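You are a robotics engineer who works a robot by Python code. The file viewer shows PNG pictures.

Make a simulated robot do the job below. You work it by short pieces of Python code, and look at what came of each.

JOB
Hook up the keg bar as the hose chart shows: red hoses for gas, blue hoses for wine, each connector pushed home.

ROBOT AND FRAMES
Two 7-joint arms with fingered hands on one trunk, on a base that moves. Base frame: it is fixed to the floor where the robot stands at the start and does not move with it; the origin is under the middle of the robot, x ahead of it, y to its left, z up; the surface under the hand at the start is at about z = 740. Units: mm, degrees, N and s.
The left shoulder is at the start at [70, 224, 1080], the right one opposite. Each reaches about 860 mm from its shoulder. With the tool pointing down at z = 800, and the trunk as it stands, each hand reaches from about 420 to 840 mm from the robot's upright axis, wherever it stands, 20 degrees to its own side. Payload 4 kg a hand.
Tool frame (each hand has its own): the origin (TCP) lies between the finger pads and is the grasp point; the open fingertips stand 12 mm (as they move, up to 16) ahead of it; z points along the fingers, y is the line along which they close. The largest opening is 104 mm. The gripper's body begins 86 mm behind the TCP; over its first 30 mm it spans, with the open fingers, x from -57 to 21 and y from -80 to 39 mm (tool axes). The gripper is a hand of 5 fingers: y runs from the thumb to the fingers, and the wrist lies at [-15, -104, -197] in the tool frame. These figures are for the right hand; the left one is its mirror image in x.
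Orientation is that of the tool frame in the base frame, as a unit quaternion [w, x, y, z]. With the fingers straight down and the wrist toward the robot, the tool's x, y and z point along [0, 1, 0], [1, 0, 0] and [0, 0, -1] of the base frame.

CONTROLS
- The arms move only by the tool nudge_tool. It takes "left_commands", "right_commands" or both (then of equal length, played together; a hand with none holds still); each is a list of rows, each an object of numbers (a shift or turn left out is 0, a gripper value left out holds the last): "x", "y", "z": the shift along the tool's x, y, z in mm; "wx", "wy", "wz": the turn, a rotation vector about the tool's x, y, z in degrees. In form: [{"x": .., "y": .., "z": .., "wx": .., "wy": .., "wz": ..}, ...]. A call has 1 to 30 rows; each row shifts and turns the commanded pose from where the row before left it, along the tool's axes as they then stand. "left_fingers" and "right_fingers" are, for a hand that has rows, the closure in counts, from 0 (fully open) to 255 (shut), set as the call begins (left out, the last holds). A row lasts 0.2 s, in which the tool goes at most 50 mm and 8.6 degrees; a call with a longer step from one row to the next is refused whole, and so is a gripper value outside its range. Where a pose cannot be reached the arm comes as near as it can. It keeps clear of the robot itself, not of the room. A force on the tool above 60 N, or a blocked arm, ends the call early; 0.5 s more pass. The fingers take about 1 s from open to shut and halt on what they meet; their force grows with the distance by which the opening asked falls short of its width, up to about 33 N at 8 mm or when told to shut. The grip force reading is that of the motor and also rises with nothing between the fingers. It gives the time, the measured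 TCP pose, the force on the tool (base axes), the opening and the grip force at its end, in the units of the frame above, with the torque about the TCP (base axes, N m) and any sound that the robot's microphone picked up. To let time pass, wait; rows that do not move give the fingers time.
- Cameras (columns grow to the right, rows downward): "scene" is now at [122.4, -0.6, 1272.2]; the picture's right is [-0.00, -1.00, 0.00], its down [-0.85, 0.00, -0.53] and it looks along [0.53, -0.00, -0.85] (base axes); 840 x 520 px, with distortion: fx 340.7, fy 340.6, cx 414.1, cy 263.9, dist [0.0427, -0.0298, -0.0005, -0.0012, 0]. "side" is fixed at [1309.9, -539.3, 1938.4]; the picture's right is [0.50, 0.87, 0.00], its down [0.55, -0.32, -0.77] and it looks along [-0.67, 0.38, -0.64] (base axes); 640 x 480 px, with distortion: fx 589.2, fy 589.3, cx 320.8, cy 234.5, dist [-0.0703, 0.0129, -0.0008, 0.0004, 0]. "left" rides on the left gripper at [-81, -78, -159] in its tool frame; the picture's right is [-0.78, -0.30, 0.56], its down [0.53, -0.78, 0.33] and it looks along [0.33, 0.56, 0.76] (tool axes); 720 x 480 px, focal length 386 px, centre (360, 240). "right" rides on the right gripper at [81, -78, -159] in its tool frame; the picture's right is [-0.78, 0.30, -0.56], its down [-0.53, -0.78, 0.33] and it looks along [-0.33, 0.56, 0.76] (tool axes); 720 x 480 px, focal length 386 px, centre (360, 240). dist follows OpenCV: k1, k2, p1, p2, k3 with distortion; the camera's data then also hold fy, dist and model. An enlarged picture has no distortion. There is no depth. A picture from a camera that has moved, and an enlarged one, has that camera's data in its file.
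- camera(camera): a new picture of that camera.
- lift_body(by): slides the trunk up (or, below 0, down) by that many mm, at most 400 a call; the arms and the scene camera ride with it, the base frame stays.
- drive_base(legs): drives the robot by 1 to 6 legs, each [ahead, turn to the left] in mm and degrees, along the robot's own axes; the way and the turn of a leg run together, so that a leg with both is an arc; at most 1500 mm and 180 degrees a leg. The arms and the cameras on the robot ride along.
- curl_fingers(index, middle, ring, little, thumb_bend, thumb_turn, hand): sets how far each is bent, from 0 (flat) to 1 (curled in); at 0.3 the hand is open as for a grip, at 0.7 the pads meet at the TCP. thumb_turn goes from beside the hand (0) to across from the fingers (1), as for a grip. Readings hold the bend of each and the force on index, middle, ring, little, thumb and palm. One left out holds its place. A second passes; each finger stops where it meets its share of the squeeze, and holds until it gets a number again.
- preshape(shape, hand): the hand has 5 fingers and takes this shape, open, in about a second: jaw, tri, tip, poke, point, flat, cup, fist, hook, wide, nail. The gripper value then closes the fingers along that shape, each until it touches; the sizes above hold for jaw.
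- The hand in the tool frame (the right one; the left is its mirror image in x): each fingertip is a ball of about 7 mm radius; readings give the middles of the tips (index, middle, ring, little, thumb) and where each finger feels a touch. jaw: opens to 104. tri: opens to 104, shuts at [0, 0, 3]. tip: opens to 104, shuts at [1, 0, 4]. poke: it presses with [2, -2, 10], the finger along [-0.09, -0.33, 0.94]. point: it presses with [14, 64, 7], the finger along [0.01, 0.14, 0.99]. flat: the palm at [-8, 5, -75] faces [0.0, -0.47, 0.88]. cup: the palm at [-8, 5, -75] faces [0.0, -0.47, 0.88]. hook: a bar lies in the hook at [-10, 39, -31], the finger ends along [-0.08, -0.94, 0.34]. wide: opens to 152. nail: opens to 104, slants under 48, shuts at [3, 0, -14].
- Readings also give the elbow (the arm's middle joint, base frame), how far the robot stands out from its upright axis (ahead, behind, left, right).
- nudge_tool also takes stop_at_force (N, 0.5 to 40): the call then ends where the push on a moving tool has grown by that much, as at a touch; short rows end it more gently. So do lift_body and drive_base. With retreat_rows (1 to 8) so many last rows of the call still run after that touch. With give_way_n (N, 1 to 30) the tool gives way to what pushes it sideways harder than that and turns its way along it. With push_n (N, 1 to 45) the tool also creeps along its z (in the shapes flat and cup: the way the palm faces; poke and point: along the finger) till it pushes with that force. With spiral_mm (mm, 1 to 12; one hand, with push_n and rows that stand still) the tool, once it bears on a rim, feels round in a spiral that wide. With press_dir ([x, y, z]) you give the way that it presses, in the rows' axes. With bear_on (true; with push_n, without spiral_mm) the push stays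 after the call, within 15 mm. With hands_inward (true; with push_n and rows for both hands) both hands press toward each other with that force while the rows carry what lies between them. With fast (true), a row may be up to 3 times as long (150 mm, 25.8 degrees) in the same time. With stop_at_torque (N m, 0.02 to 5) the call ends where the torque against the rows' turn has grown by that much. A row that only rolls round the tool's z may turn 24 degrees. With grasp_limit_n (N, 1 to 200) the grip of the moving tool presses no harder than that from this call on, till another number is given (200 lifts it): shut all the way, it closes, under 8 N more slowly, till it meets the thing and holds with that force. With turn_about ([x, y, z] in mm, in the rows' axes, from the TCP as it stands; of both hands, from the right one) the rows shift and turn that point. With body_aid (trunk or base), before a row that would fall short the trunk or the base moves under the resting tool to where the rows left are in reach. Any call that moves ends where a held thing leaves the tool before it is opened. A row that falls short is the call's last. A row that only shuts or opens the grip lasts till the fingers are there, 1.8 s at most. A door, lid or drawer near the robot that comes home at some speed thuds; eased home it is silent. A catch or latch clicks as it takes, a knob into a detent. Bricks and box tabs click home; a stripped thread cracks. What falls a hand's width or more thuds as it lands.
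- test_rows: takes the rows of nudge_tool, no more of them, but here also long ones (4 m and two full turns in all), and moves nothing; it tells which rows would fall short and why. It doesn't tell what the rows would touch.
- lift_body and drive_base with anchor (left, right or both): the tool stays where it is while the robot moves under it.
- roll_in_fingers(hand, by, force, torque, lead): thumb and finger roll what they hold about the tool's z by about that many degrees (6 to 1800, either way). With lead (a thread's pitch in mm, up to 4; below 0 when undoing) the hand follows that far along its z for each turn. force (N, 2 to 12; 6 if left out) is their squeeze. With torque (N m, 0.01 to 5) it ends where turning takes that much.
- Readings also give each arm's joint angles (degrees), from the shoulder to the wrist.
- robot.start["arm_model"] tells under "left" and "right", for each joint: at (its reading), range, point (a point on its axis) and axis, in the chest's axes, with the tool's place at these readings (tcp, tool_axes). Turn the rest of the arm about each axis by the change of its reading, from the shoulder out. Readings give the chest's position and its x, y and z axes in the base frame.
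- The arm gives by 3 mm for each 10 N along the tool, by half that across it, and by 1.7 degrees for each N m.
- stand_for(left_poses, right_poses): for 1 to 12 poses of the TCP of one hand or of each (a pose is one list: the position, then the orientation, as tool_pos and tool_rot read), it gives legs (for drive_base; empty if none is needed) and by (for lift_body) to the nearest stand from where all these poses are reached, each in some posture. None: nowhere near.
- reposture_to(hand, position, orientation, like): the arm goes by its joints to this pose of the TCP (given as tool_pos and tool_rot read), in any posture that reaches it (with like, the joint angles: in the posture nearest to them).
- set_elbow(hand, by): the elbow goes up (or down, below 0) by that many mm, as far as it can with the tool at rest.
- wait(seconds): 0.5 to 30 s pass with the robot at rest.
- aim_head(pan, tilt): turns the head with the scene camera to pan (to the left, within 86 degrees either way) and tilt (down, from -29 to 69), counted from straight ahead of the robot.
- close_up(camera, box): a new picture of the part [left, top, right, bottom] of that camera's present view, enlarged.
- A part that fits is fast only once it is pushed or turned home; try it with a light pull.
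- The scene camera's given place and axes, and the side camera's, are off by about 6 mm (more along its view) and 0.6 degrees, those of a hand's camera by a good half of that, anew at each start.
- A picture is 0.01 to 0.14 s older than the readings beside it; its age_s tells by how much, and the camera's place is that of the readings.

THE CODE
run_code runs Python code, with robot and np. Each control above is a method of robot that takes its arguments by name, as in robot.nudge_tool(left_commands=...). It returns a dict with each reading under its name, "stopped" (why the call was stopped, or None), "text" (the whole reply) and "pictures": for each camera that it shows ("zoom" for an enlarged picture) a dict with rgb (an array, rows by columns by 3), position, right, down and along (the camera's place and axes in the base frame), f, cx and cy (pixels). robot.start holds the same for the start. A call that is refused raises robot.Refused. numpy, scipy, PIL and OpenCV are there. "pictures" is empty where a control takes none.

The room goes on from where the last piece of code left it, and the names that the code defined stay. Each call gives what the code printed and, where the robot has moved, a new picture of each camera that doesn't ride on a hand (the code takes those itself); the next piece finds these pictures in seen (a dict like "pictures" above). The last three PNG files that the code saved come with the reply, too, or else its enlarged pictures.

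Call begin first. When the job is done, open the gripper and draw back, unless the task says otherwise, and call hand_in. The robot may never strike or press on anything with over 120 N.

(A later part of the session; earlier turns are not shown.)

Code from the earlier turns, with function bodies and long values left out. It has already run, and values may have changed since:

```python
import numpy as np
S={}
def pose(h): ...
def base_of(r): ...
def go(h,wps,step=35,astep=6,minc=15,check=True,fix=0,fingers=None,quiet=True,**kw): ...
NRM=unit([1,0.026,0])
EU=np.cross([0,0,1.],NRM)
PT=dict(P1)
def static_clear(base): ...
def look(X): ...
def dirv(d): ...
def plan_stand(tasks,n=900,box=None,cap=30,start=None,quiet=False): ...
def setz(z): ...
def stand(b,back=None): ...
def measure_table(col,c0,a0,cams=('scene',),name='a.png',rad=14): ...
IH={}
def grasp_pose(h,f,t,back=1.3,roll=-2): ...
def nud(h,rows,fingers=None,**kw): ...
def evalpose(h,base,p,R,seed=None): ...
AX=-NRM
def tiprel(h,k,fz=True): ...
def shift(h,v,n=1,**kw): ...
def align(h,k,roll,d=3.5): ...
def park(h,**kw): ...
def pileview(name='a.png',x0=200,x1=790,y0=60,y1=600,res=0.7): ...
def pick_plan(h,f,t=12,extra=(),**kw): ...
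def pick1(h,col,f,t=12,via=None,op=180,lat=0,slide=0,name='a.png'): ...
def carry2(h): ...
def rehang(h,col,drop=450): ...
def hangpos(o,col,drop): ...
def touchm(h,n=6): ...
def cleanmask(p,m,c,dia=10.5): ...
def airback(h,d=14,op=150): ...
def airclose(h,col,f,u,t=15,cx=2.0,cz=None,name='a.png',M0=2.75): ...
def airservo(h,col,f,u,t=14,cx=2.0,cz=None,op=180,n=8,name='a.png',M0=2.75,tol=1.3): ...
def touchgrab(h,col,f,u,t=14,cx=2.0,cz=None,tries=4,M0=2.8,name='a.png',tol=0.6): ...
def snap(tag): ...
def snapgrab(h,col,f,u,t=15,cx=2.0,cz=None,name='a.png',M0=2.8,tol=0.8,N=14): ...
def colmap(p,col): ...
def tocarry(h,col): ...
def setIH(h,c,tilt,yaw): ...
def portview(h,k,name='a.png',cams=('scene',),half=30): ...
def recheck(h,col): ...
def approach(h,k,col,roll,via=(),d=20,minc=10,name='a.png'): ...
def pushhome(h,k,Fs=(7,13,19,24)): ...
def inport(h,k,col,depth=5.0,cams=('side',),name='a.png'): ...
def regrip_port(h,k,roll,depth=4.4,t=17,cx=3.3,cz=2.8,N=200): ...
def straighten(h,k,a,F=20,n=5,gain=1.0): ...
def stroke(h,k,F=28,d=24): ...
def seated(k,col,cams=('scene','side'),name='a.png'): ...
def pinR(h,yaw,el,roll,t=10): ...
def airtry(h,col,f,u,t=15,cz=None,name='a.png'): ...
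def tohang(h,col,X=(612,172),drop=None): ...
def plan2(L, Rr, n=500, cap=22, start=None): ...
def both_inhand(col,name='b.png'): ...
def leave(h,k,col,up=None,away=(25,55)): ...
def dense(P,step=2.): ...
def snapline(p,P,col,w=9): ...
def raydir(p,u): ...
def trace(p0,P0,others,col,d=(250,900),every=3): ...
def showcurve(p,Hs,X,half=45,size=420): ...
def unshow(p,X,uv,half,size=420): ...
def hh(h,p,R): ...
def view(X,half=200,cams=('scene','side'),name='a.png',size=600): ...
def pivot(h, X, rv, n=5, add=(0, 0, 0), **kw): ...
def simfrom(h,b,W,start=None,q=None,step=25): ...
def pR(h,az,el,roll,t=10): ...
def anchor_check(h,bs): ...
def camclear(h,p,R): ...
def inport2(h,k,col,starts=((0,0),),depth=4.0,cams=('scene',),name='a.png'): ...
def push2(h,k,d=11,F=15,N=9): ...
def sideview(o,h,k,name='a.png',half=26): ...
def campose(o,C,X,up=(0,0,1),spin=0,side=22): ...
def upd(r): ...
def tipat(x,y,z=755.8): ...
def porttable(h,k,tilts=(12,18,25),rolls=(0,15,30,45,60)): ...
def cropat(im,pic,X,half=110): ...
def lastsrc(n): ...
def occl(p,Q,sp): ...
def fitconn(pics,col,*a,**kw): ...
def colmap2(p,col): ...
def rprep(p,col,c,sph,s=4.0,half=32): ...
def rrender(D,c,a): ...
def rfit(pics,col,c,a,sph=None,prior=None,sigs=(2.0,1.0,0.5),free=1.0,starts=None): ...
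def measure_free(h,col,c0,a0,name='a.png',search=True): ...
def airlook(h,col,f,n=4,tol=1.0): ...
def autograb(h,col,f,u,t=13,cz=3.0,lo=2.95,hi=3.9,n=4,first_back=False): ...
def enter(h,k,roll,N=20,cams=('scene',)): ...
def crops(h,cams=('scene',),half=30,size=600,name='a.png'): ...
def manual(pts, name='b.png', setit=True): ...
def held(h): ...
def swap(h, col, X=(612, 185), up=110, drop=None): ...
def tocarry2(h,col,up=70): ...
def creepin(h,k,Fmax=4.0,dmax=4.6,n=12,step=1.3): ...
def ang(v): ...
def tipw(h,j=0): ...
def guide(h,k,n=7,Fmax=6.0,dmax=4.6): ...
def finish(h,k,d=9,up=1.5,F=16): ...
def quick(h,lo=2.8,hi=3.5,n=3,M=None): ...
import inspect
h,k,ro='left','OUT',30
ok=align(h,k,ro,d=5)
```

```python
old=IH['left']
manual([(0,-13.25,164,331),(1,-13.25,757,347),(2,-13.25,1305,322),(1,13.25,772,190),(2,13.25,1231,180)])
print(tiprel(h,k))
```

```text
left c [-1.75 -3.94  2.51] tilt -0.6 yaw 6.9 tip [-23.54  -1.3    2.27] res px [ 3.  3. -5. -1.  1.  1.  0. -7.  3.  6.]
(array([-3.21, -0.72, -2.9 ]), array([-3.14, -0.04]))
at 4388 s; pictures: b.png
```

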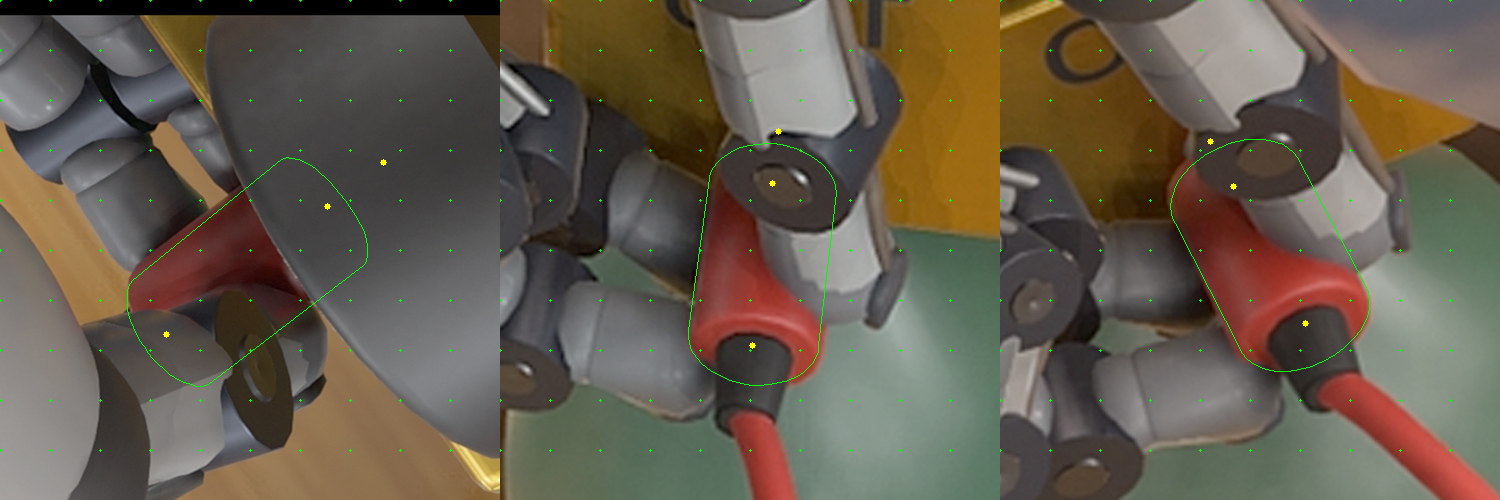

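```python
nud(h,[{}]*2,255,grasp_limit_n=18); print(S['left_fingertips'],S['left_force'])
r=shift(h,AX*7-EU*0.8,n=3,stop_at_force=12); print(r['stopped'],r.get('heard'),tiprel(h,k),S[h+'_force'],S[h+'_finger forces'],S['left_fingertips'])
portview(h,k,name='c.png',cams=('scene','side'),half=24)
```

```text
[[-7.8, 9.2, 4.0], [10.6, 8.6, 4.1], [24.7, -4.5, -65.9], [36.8, -6.0, -70.8], [-1.0, -11.7, 3.2]] [7.2, 0.9, 0.0]
None None (array([-5.71, -0.09, -1.77]), array([-3.04, -0.31])) [15.8, 0.7, -0.2] [9.4, 8.2, 0.1, 0.1, 16.7, 0.0] [[-6.6, 8.7, 2.8], [10.6, 8.6, 4.1], [24.7, -4.5, -65.9], [36.8, -6.0, -70.8], [1.1, -11.8, 2.7]]
at 4389 s; pictures: scene, side, c.png
```

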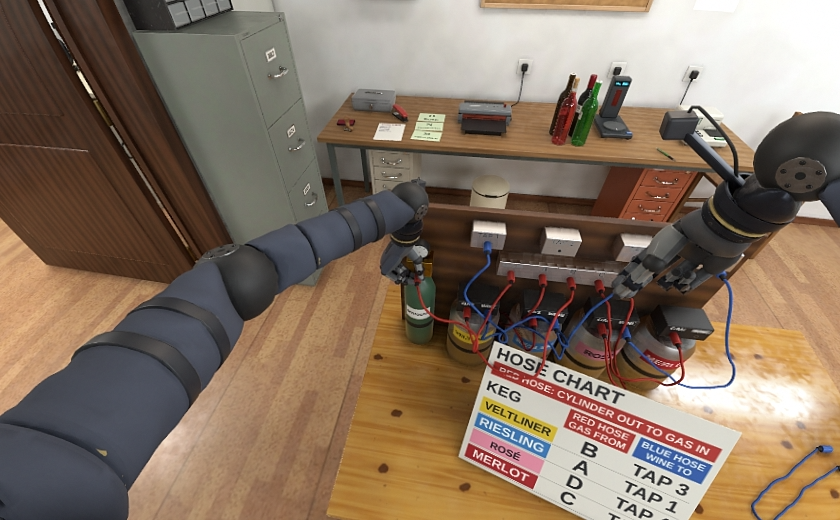

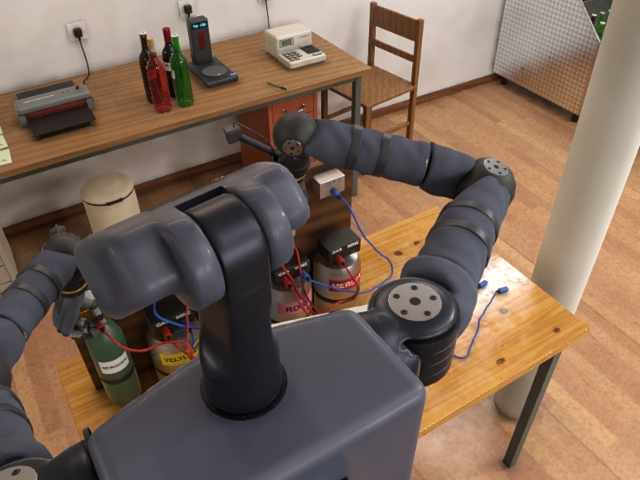

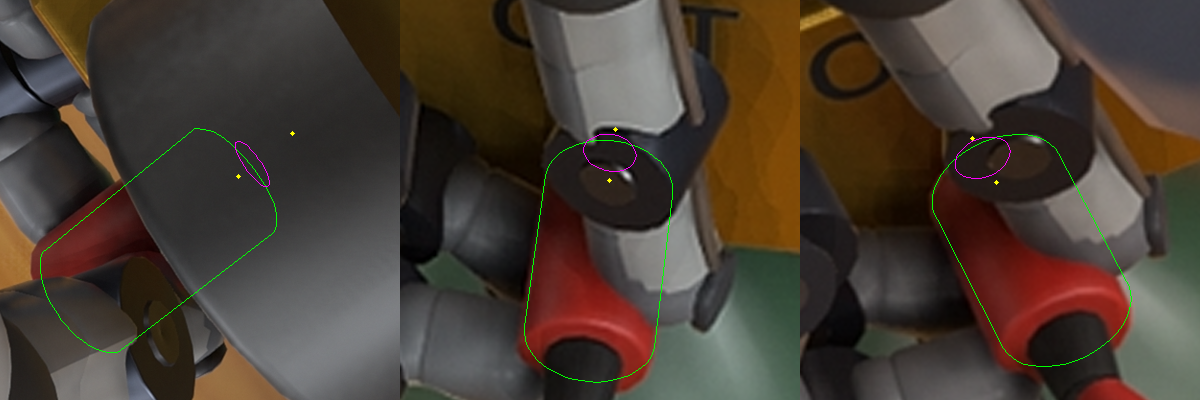

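```python
nud(h,[{}],255,grasp_limit_n=21)
for i in range(3):
    r=shift(h,AX*2.6-EU*0.2,n=2); print(r['stopped'],r.get('heard'),tiprel(h,k)[0],S[h+'_force'],S[h+'_finger forces'],S['left_fingertips'][4])
    if r.get('heard') or not held(h) or np.array(S[h+'_force'])@NRM>22: break
portview(h,k,name='c.png',cams=('scene','side'),half=24)
```

```text
None None [-6.74 -1.17 -0.99] [19.3, -0.4, -1.0] [12.3, 10.8, 0.0, 0.0, 20.2, 0.0] [2.1, -13.7, 3.9]
None None [-7.78 -1.43 -1.2 ] [21.3, -0.1, 0.0] [15.4, 11.4, 0.0, 0.0, 20.7, 0.0] [2.8, -13.0, 2.8]
None None [-8.53 -0.68 -2.04] [27.4, 0.3, 0.9] [20.4, 11.2, 0.0, 0.0, 21.4, 0.1] [4.0, -13.5, 1.4]
at 4392 s; pictures: scene, side, c.png
```

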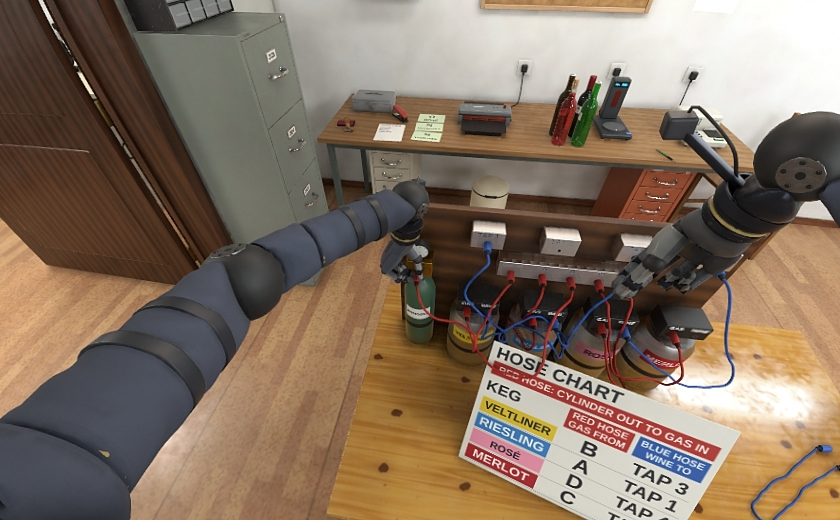

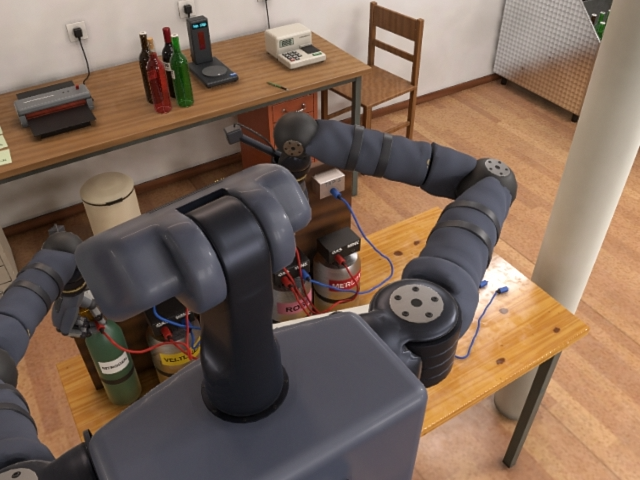

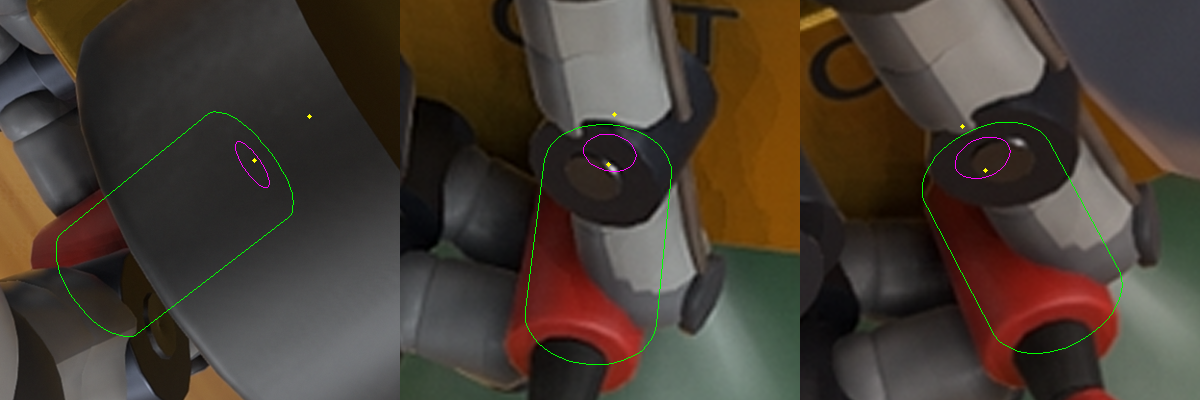

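```python
r=shift(h,NRM*9,n=3); print(S[h+'_force'],tiprel(h,k)[0])
if np.array(S[h+'_force'])@NRM>7: r=shift(h,NRM*2.0); print(S[h+'_force'],tiprel(h,k)[0])
nud(h,[{}]*4,196); print(S[h+'_force'],S[h+'_finger forces'])
shift(h,NRM*4); print(S[h+'_force'],S[h+'_finger forces'])
IH[h]=(IH[h][0],IH[h][1])
p,R=pose(h); IH[h]=(R.T@(PT[k]+NRM*(21.95-5)+[0,0,-1.2]-p),R.T@AX)
crops('left',cams=('scene','side'),size=500)
```

```text
[12.0, -0.1, 0.6] [-7.85 -1.3  -2.28]
[10.3, 0.1, 0.1] [-7.41 -1.32 -2.12]
[1.5, -0.6, 0.6] [2.0, 0.0, 0.0, 0.1, 0.5, 0.0]
[0.3, -0.9, 0.5] [1.3, 0.1, 0.1, 0.0, 0.2, 0.0]
at 4398 s; pictures: scene, side, a.png
```

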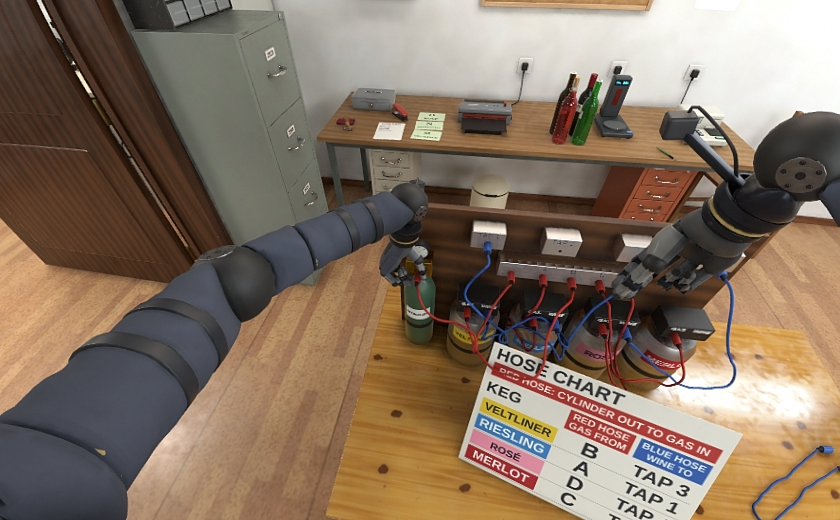

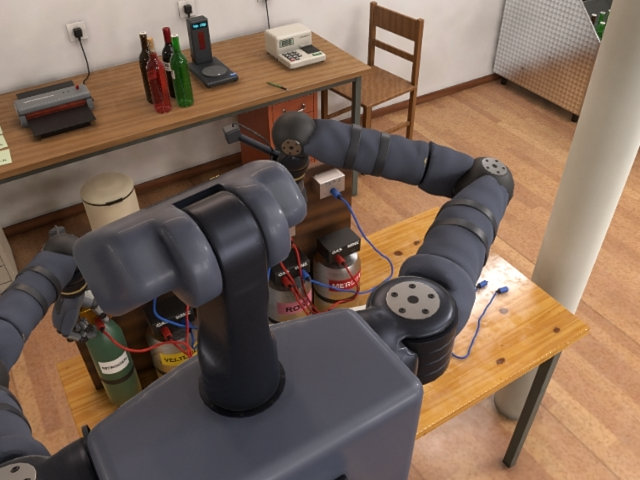

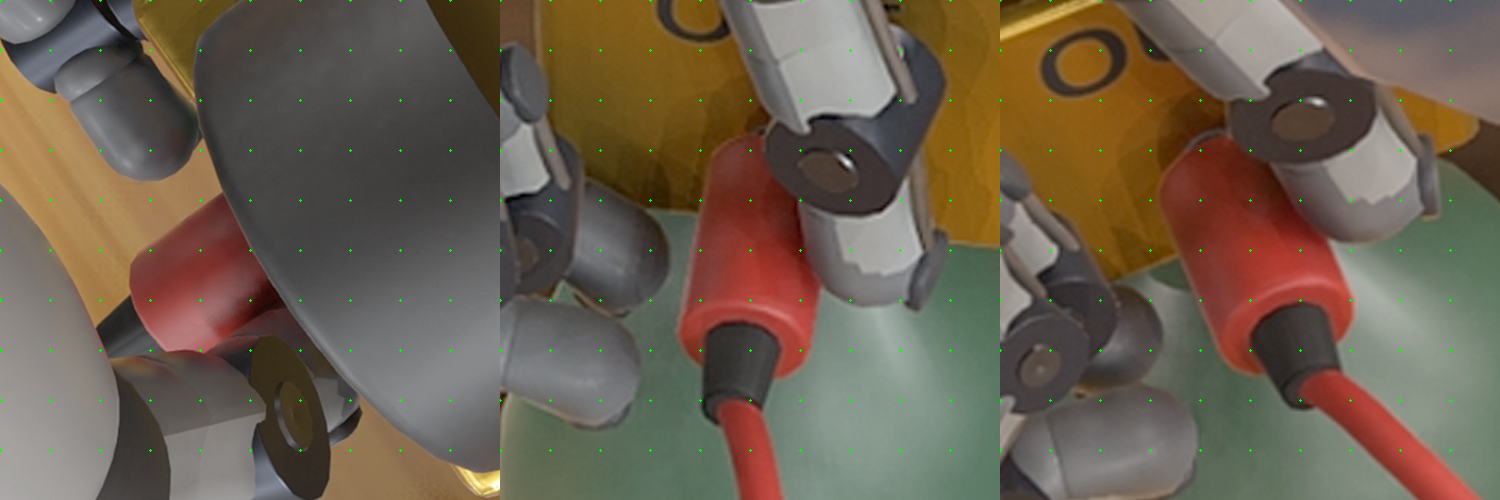

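```python
manual([(0,-13.25,163,318),(1,-13.25,745,338),(2,-13.25,1290,322),(1,13.25,767,170),(2,13.25,1220,178)])
e,an=tiprel(h,k); print(e,an); p,R=pose(h); print('centre rel',((p+R@IH[h][0])-PT[k])@np.array([NRM,EU,[0,0,1]]).T)
```

```text
left c [-0.03 -5.57  0.57] tilt -1.8 yaw 4.5 tip [-21.9   -3.84  -0.12] res px [ 2.  2. -3. -1.  1.  0. -1. -0.  1. -0.]
[-4.19 -0.47  0.58] [-2.05  2.13]
centre rel [17.84  0.4  -0.29]
at 4398 s; pictures: b.png
```

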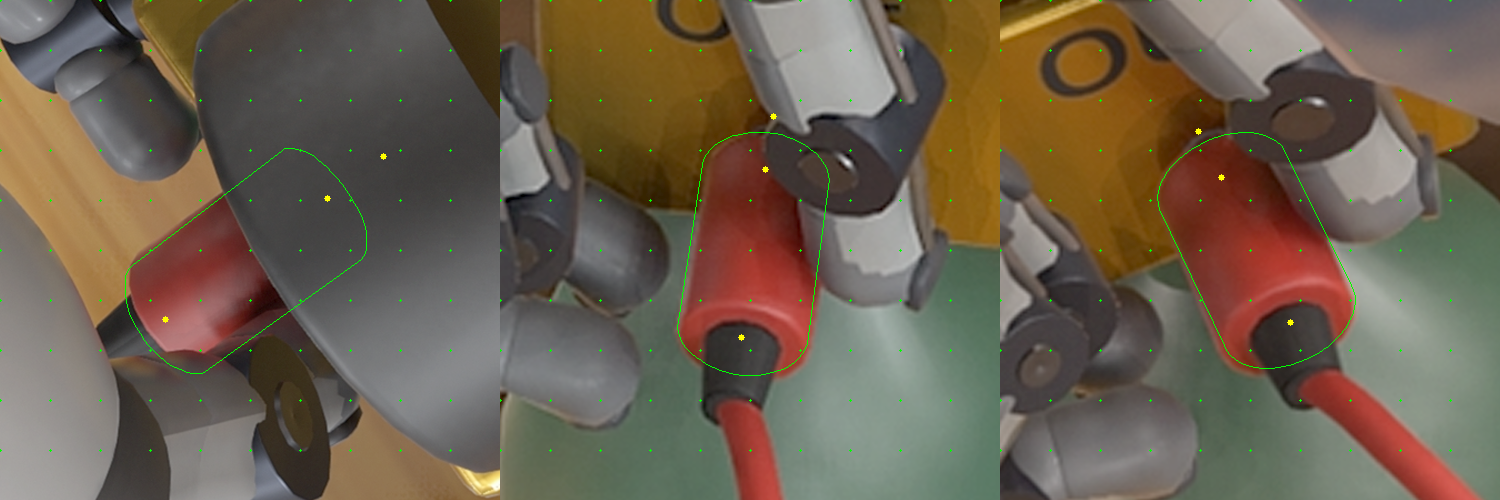

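```python
shift(h,NRM*4+EU*2.5,n=2); print(S[h+'_force'],S[h+'_finger forces'])
print(regrip_port(h,k,ro,depth=4.2,t=18,cx=9.5,cz=5.2)); print(S[h+'_force'],S[h+'_finger forces'])
portview(h,k,name='c.png',cams=('scene','side'),half=30)
```

```text
[0.5, -0.1, -0.3] [0.1, 0.0, 0.1, 0.0, 0.1, 0.0]
regrip err [1.3 0.6 0.9]
regrip err [-0.6 -0.3 -0.1]
True
[-0.6, 0.8, -0.9] [0.0, 0.0, 0.0, 0.0, 0.0, 0.1]
at 4402 s; pictures: scene, side, c.png
```

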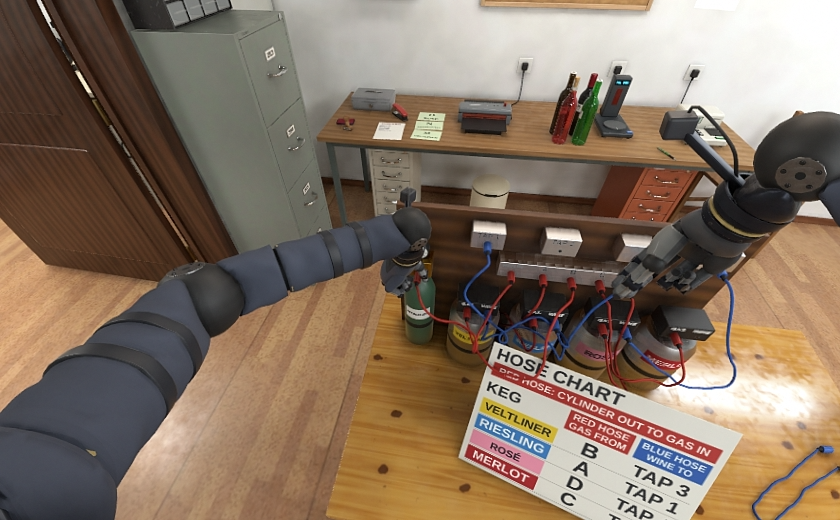

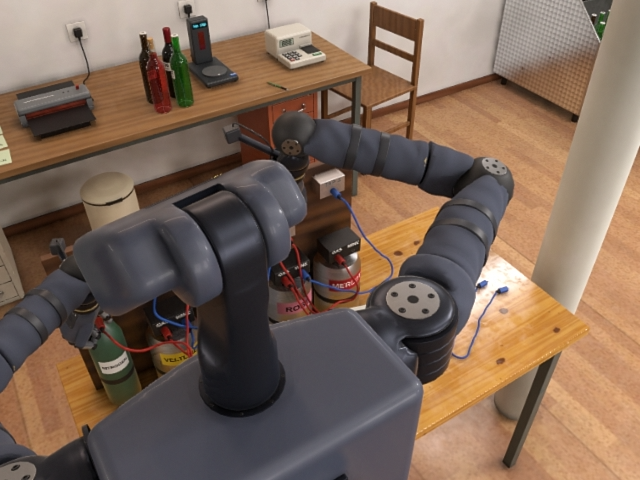

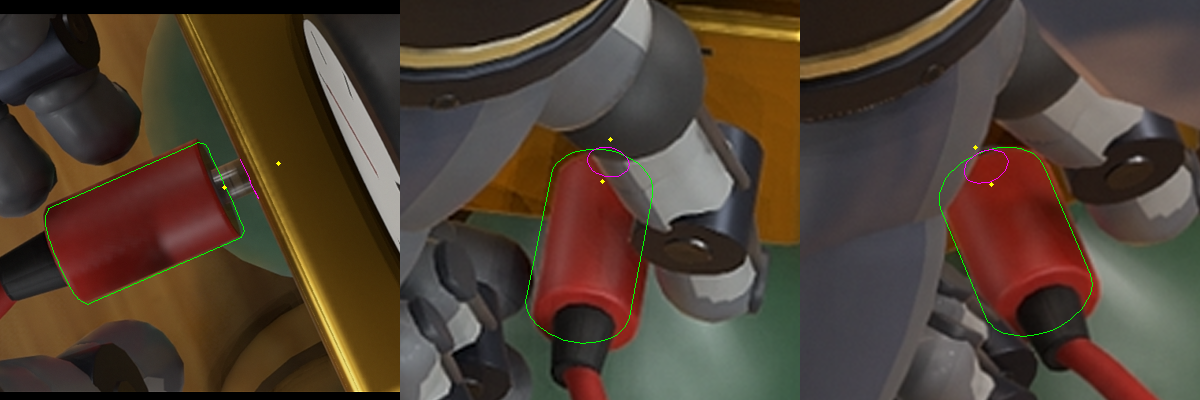

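```python
ok=finish(h,k,d=9,up=1.0); print(ok)
portview(h,k,name='c.png',cams=('scene','side'),half=30)
```

```text
touch z [4.7 3.2 3.5] M 3.80 dz [ 1.1 -0.3  0.8] dx [ 0.8 -3.2 -0.5] x [-9.3  7.2 -0.1] y [ 7.9  5.5 -8.3] gap 8.8 F [6.0, 3.6, 8.5]
start [-5.58 -0.59 -0.44]
   [heard] snap
   snap [-9.  -1.   0.5] [ 9.6 -1.7 -0.1] [5.8, 7.6, 8.3]
True
at 4406 s; pictures: scene, side, c.png
```

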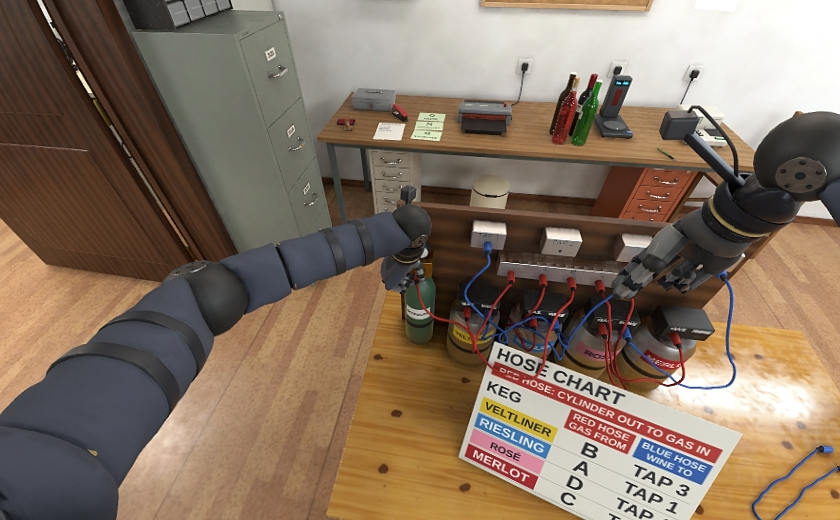

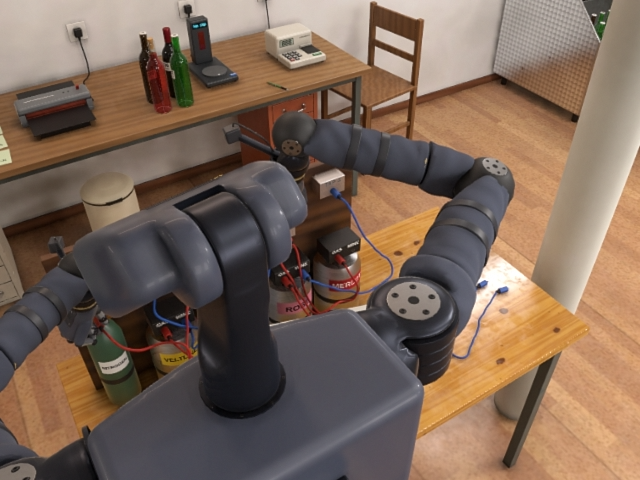

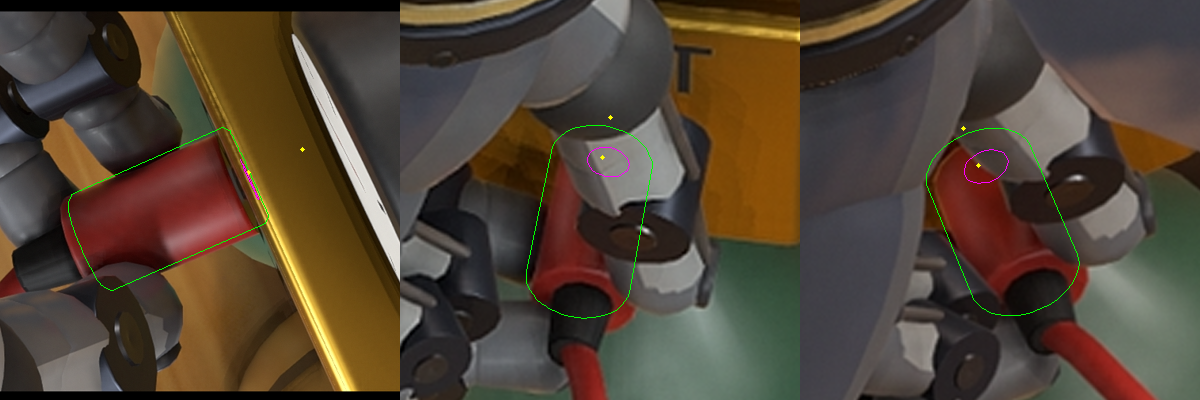

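```python
r=shift(h,AX*2.5+EU*0.3,n=2); print(r.get('heard'),tiprel(h,k)[0],S[h+'_force'])
ims=portview(h,k,name='b.png',cams=(),half=20)
print(leave('left','OUT','red'))
```

```text
None [-10.39  -1.07   0.59] [9.4, -1.3, -0.5]
pull ['stops so far: 1'] [-3.8, 0.4, 0.3] [-8.97 -0.93  0.35]
out ['stops so far: 1']
released True
OUT seated: out 12.4 right 0.7 up -0.3 [78, 77]
True
at 4422 s; pictures: scene, side, b.png, c.png
```

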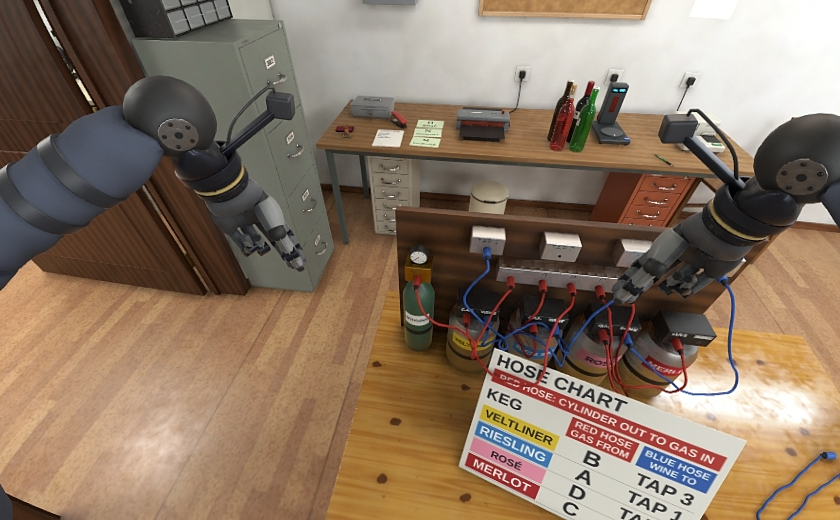

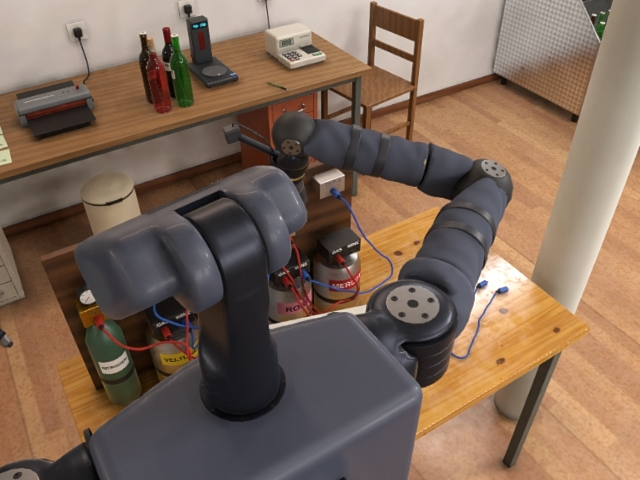

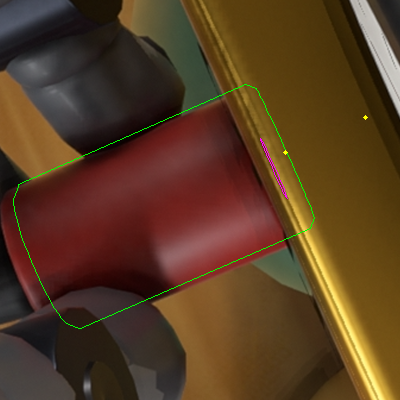

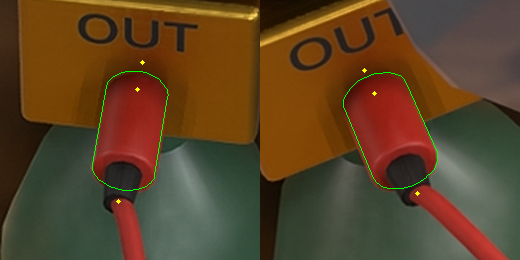

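```python
r=upd(robot.drive_base(legs=[[-110,0]])); print(r['stopped'],S['robot x, y, heading'])
stand((1100,170,180,1400))
```

```text
None [1143.3, -437.3, -177.6]
drive clear [(132, False), (114, True)] end 165
base [1119.1, 172.0, -179.1]
at 4436 s; pictures: scene, side
```

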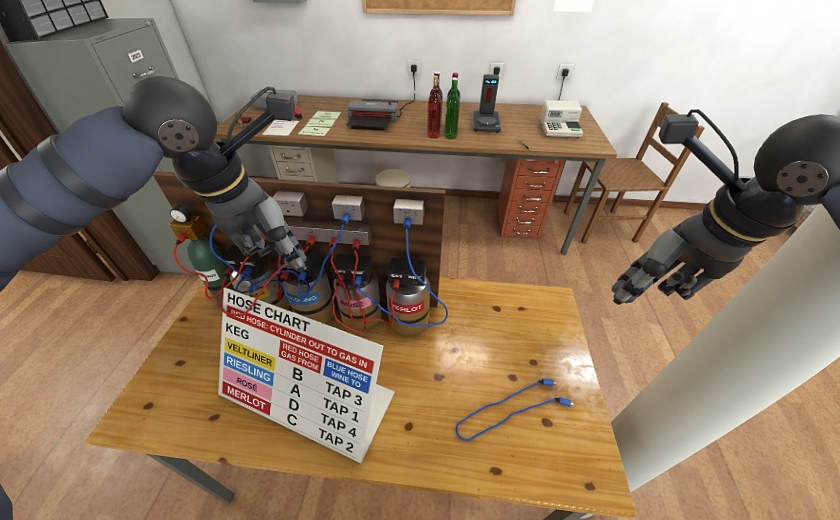

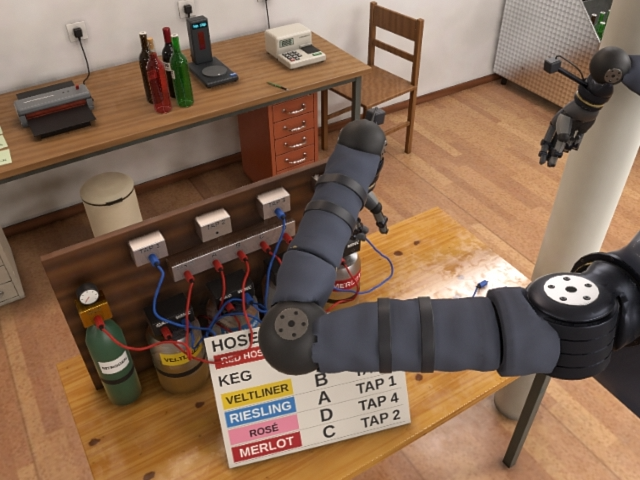

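```python
pp=pileview(x0=440,x1=790,y0=200,y1=600,res=0.45)
porttable('right','MW',tilts=(4,10),rolls=(15,30,45,60)); porttable('left','T2',tilts=(4,10),rolls=(0,15,30,45))
```

```text
right MW tilt 4 r15 cam-26 chart163/140 plug-2 | r30 cam-21 chart166/144 plug18 | r45 cam11 chart170/148 plug38 | r60 cam30 chart173/152 plug46
right MW tilt 10 r15 cam-10 chart152/131 plug4 | r30 cam-8 chart159/139 plug24 | r45 cam30 chart165/143 plug38 | r60 cam47 chart168/147 plug45
left T2 tilt 4 r0 cam69 chart186/172 plug85 | r15 cam76 chart180/165 plug85 | r30 cam75 chart172/157 plug74 | r45 cam68 chart164/149 plug57
left T2 tilt 10 r0 cam71 chart180/165 plug85 | r15 cam78 chart174/159 plug84 | r30 cam78 chart167/152 plug74 | r45 cam71 chart160/144 plug57
at 4438 s; pictures: scene, side, a.png
```

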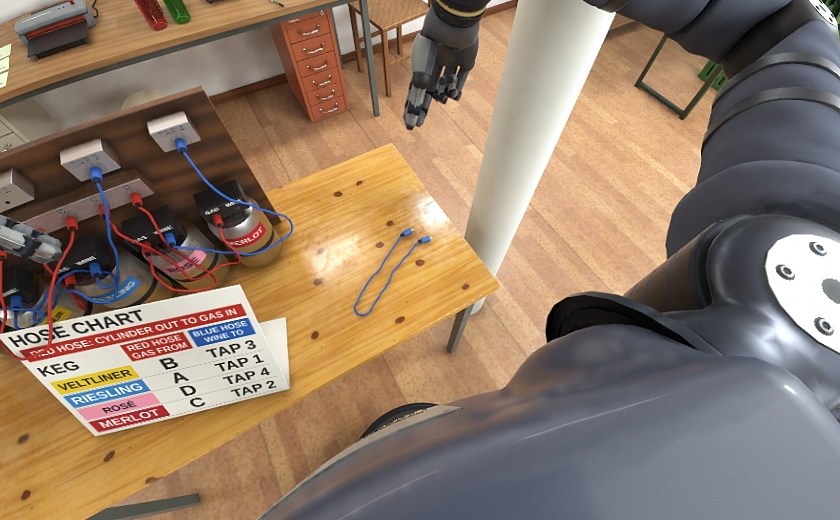

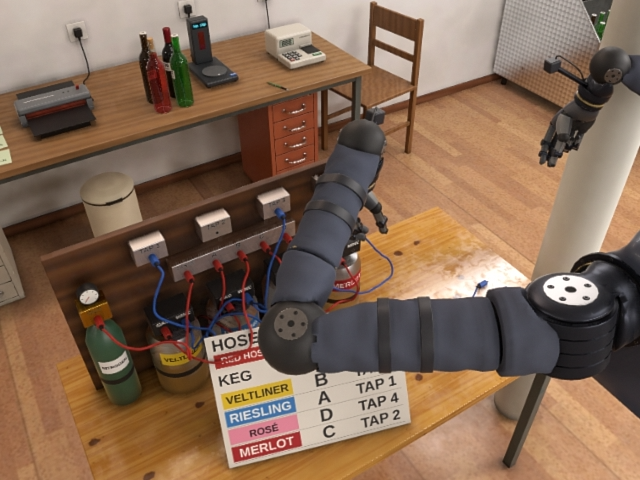

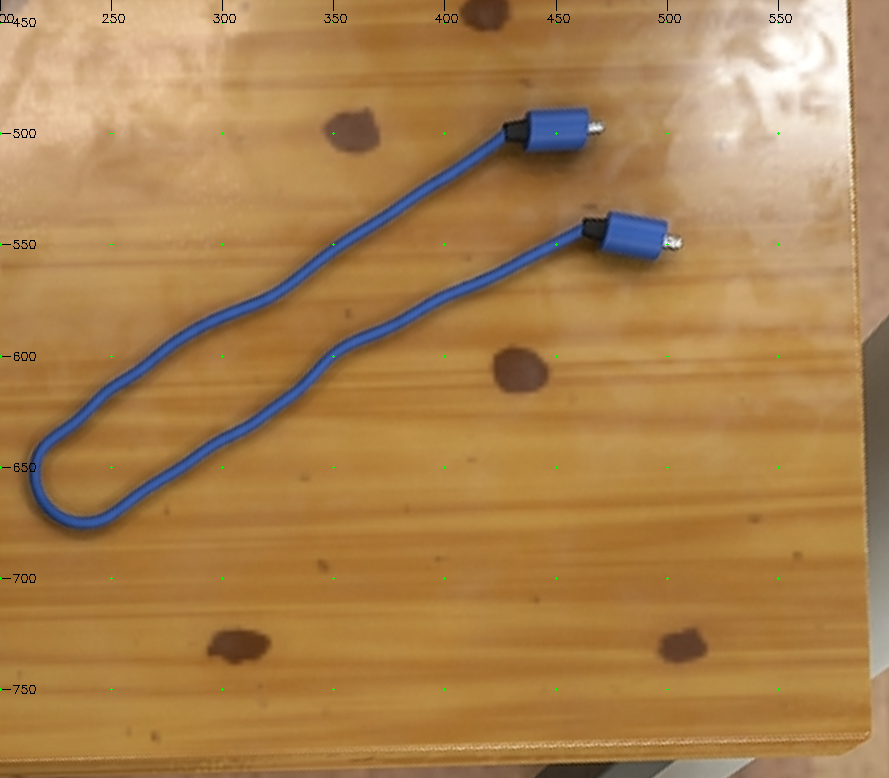

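```python
col='blue'
f1=measure_table(col,np.array([499,451,748.5]),dirv(92),rad=9,name=None)
f2_=measure_table(col,np.array([546,485,748.5]),dirv(80),rad=9,name=None)
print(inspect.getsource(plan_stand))
for f in (f1,f2_):
    p,R=grasp_pose('left',f,10)
    for b in [(1092,238,146,1360),(1060,238,140,1360),(1040,260,135,1340),(1060,300,140,1340),(1020,300,140,1340)]:
        print(b,[ (round(e[0]),e[1].round(0).astype(int).tolist()) for e in (evalpose('left',b,p,R),evalpose('left',b,p+[0,0,90],R))])
```

```text
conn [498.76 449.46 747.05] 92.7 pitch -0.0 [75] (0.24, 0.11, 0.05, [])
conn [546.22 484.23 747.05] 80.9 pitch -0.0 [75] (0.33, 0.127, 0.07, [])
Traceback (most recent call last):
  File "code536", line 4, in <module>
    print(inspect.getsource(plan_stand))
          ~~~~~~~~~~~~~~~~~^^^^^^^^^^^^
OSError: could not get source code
at 4438 s; pictures: 6701_zoom.png, 6703_zoom.png
```

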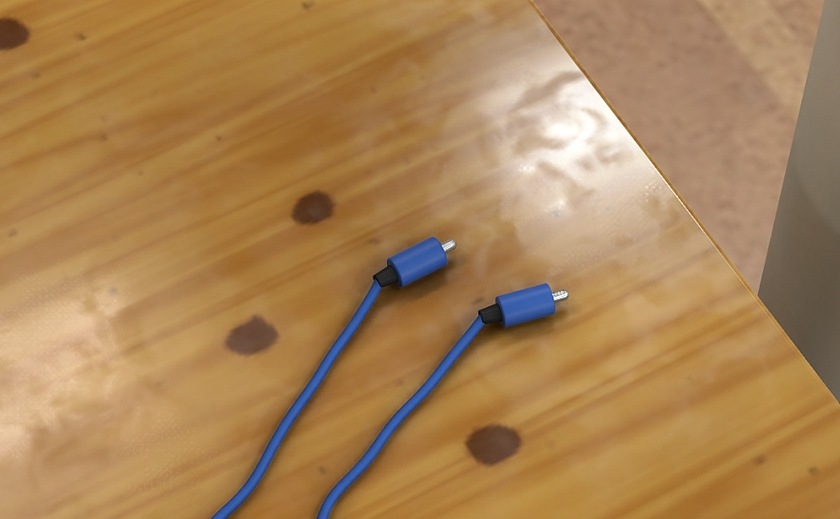

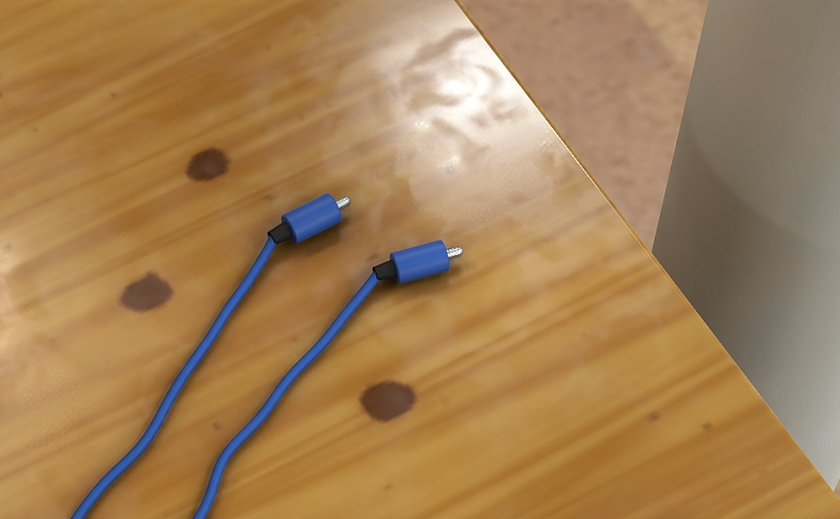

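```python
for f in (f1,f2_):
    p,R=grasp_pose('left',f,10)
    for b in [(1092,238,146,1360),(1060,238,140,1360),(1040,260,135,1340),(1060,300,140,1340),(1020,300,140,1340),(1060,260,146,1330)]:
        print(b,[ (round(e[0]),e[1].round(0).astype(int).tolist()) for e in (evalpose('left',b,p,R),evalpose('left',b,p+[0,0,90],R))])
    print(pick_plan('left',f,t=10))
```

```text
(1092, 238, 146, 1360) [(19, [33, 11, -58, 49, -8, -51, 99]), (36, [51, 25, -88, 72, 15, -64, 113])]
(1060, 238, 140, 1360) [(33, [34, 23, -73, 63, -1, -59, 114]), (44, [49, 33, -89, 83, 13, -71, 120])]
(1040, 260, 135, 1340) [(46, [36, 35, -84, 79, 3, -66, 126]), (40, [53, 43, -97, 97, 15, -75, 130])]
(1060, 300, 140, 1340) [(46, [37, 36, -84, 78, 3, -62, 122]), (44, [53, 44, -97, 96, 14, -71, 126])]
(1020, 300, 140, 1340) [(44, [38, 35, -90, 84, 2, -67, 128]), (39, [56, 42, -104, 101, 13, -76, 133])]
(1060, 260, 146, 1330) [(34, [44, 23, -89, 69, 7, -61, 118]), (42, [51, 31, -89, 87, 14, -73, 115])]
hand clear {'bar': (284, 17), 'chart': (316, 23), 'plugs': (367, 23)} {'bar': (284, 17), 'chart': (312, 23), 'plugs': (361, 17)}
here -60 stand [1107.  190.  144. 1272.] 30 [(30, [56, 19, -93, 62, 21, -61, 114]), (37, [64, 26, -93, 78, 27, -71, 112])]
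((np.float64(1106.7235766074955), np.float64(189.65072920340182), np.float64(143.6719786428112), np.float64(1271.7956092739378)), 30)
(1092, 238, 146, 1360) [(24, [45, 14, -93, 54, 7, -48, 113]), (34, [50, 23, -88, 76, 12, -62, 106])]
(1060, 238, 140, 1360) [(33, [40, 22, -89, 66, 2, -56, 117]), (41, [47, 30, -89, 86, 10, -68, 114])]
(1040, 260, 135, 1340) [(44, [39, 33, -90, 82, 1, -64, 123]), (42, [56, 39, -103, 99, 12, -73, 128])]
(1060, 300, 140, 1340) [(45, [39, 34, -90, 81, 0, -59, 120]), (46, [51, 41, -97, 99, 10, -69, 120])]
(1020, 300, 140, 1340) [(44, [37, 33, -90, 86, -2, -65, 122]), (40, [54, 39, -103, 104, 9, -75, 127])]
(1060, 260, 146, 1330) [(33, [42, 22, -89, 72, 4, -59, 112]), (39, [50, 28, -89, 90, 11, -70, 109])]
hand clear {'bar': (336, 17), 'chart': (329, 23), 'plugs': (395, 23)} {'bar': (336, 17), 'chart': (327, 23), 'plugs': (395, 23)}
here -60 stand [1111.  189.  141. 1296.] 30 [(30, [50, 19, -88, 62, 13, -56, 107]), (37, [57, 26, -88, 80, 20, -67, 105])]
((np.float64(1111.4384599485156), np.float64(189.42149175439388), np.float64(140.926428671819), np.float64(1296.1794736623856)), 30)
at 4438 s; pictures: none, as the robot has not moved
```

```python
go('right',[park('right',lat=200,ahead=440)],minc=15)
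stand((1092,238,144,1350))
look(f2_['c']); f=measure_table(col,f2_['c'],f2_['a'],rad=9,name=None)
ok=pick1('left',col,f,t=10,op=185); print(ok)
```

```text
drive clear [(80, False), (69, True)] end 192
base [1089.7, 236.8, 145.1]
conn [546.43 483.97 747.05] 80.6 pitch 0.0 [78] (0.37, 0.122, 0.09, [])
conn [546.38 483.62 747.05] 79.6 pitch -0.0 [51] (0.13, 0.081, 0.19, [])
down z 755.1 [0.0, -0.3, 3.7] [0.1, 0.1, 0.0, 0.0, 4.5, 0.0]
   gap 9.4 F [8.3, 7.4, 0.1, 0.0, 14.9, 0.1] d [[0.6, -5.3, 0.3], [0.0, -3.8, 0.6], [1.4, 5.3, 1.1]] touch [[-8.4, 5.7, 4.9], [9.6, 8.3, 4.6], [1.2, -8.4, 3.9]]
   gap 9.5 F [7.2, 6.3, 0.1, 0.0, 13.2, 0.0] d [[1.0, -3.5, 0.2], [0.2, -4.7, 1.6], [0.2, 4.9, 0.6]] touch [[-7.6, 6.4, 4.4], [9.8, 7.4, 5.6], [1.5, -8.0, 3.7]]
True
at 4458 s; pictures: scene, side, a.png
```

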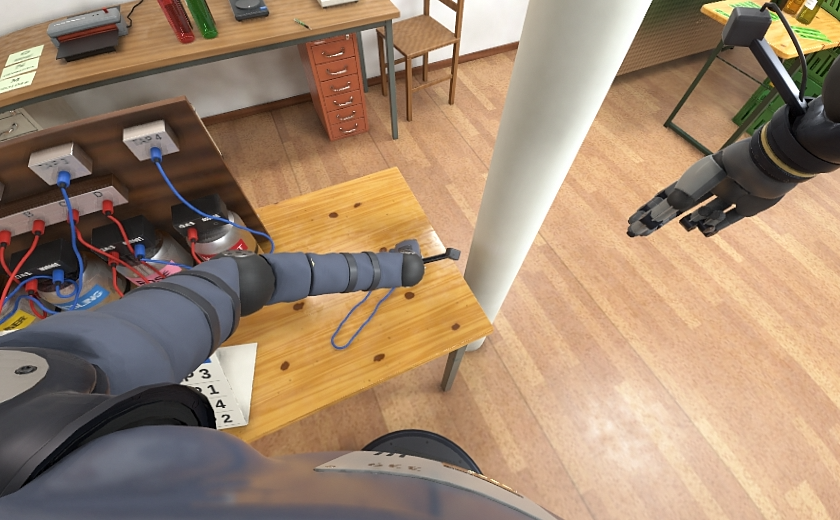

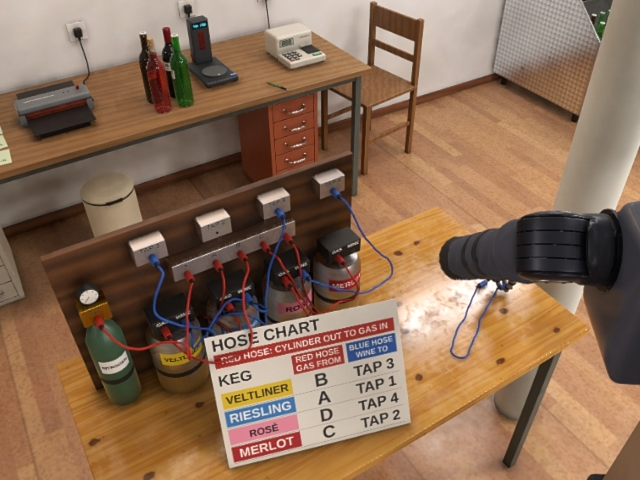

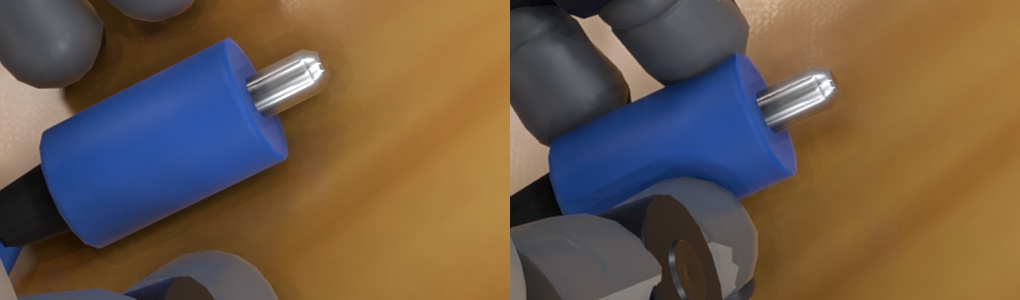

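```python
h='left'; nud(h,[{}],255,grasp_limit_n=10); p,R=pose(h); print(p,IH)
r=go(h,[(p+[0,0,50],R),(np.array([555,440,950.]),pR(h,72,8,0)),(np.array([565,400,1150.]),pR(h,68,18,5))],stop_at_force=2.5,minc=15); print(r['stopped'],held(h),S['left_joint angles'])
setz(1435); print(held(h),pose(h)[0])
r=upd(robot.drive_base(legs=[[0,19]],anchor='left')); print(r['stopped'],S['robot x, y, heading'],held(h),pose(h)[0],static_clear(base_of(S)))
look([560,380,950])
```

```text
[545.  482.8 766.8] {'left': (array([-1. ,  1. ,  6.7]), array([-0.98,  0.  ,  0.17]))}
None True [71.1, 61.7, -72.7, 122.2, 57.0, -62.5, 86.2]
True [ 566.4  401.4 1232.6]
None [1091.0, 237.2, 164.1] True [ 565.4  401.4 1233.5] {'bar': 309, 'chart': 304, 'pillar': 121, 'plugs': 321, 'table': 478}
at 4482 s; pictures: scene, side
```

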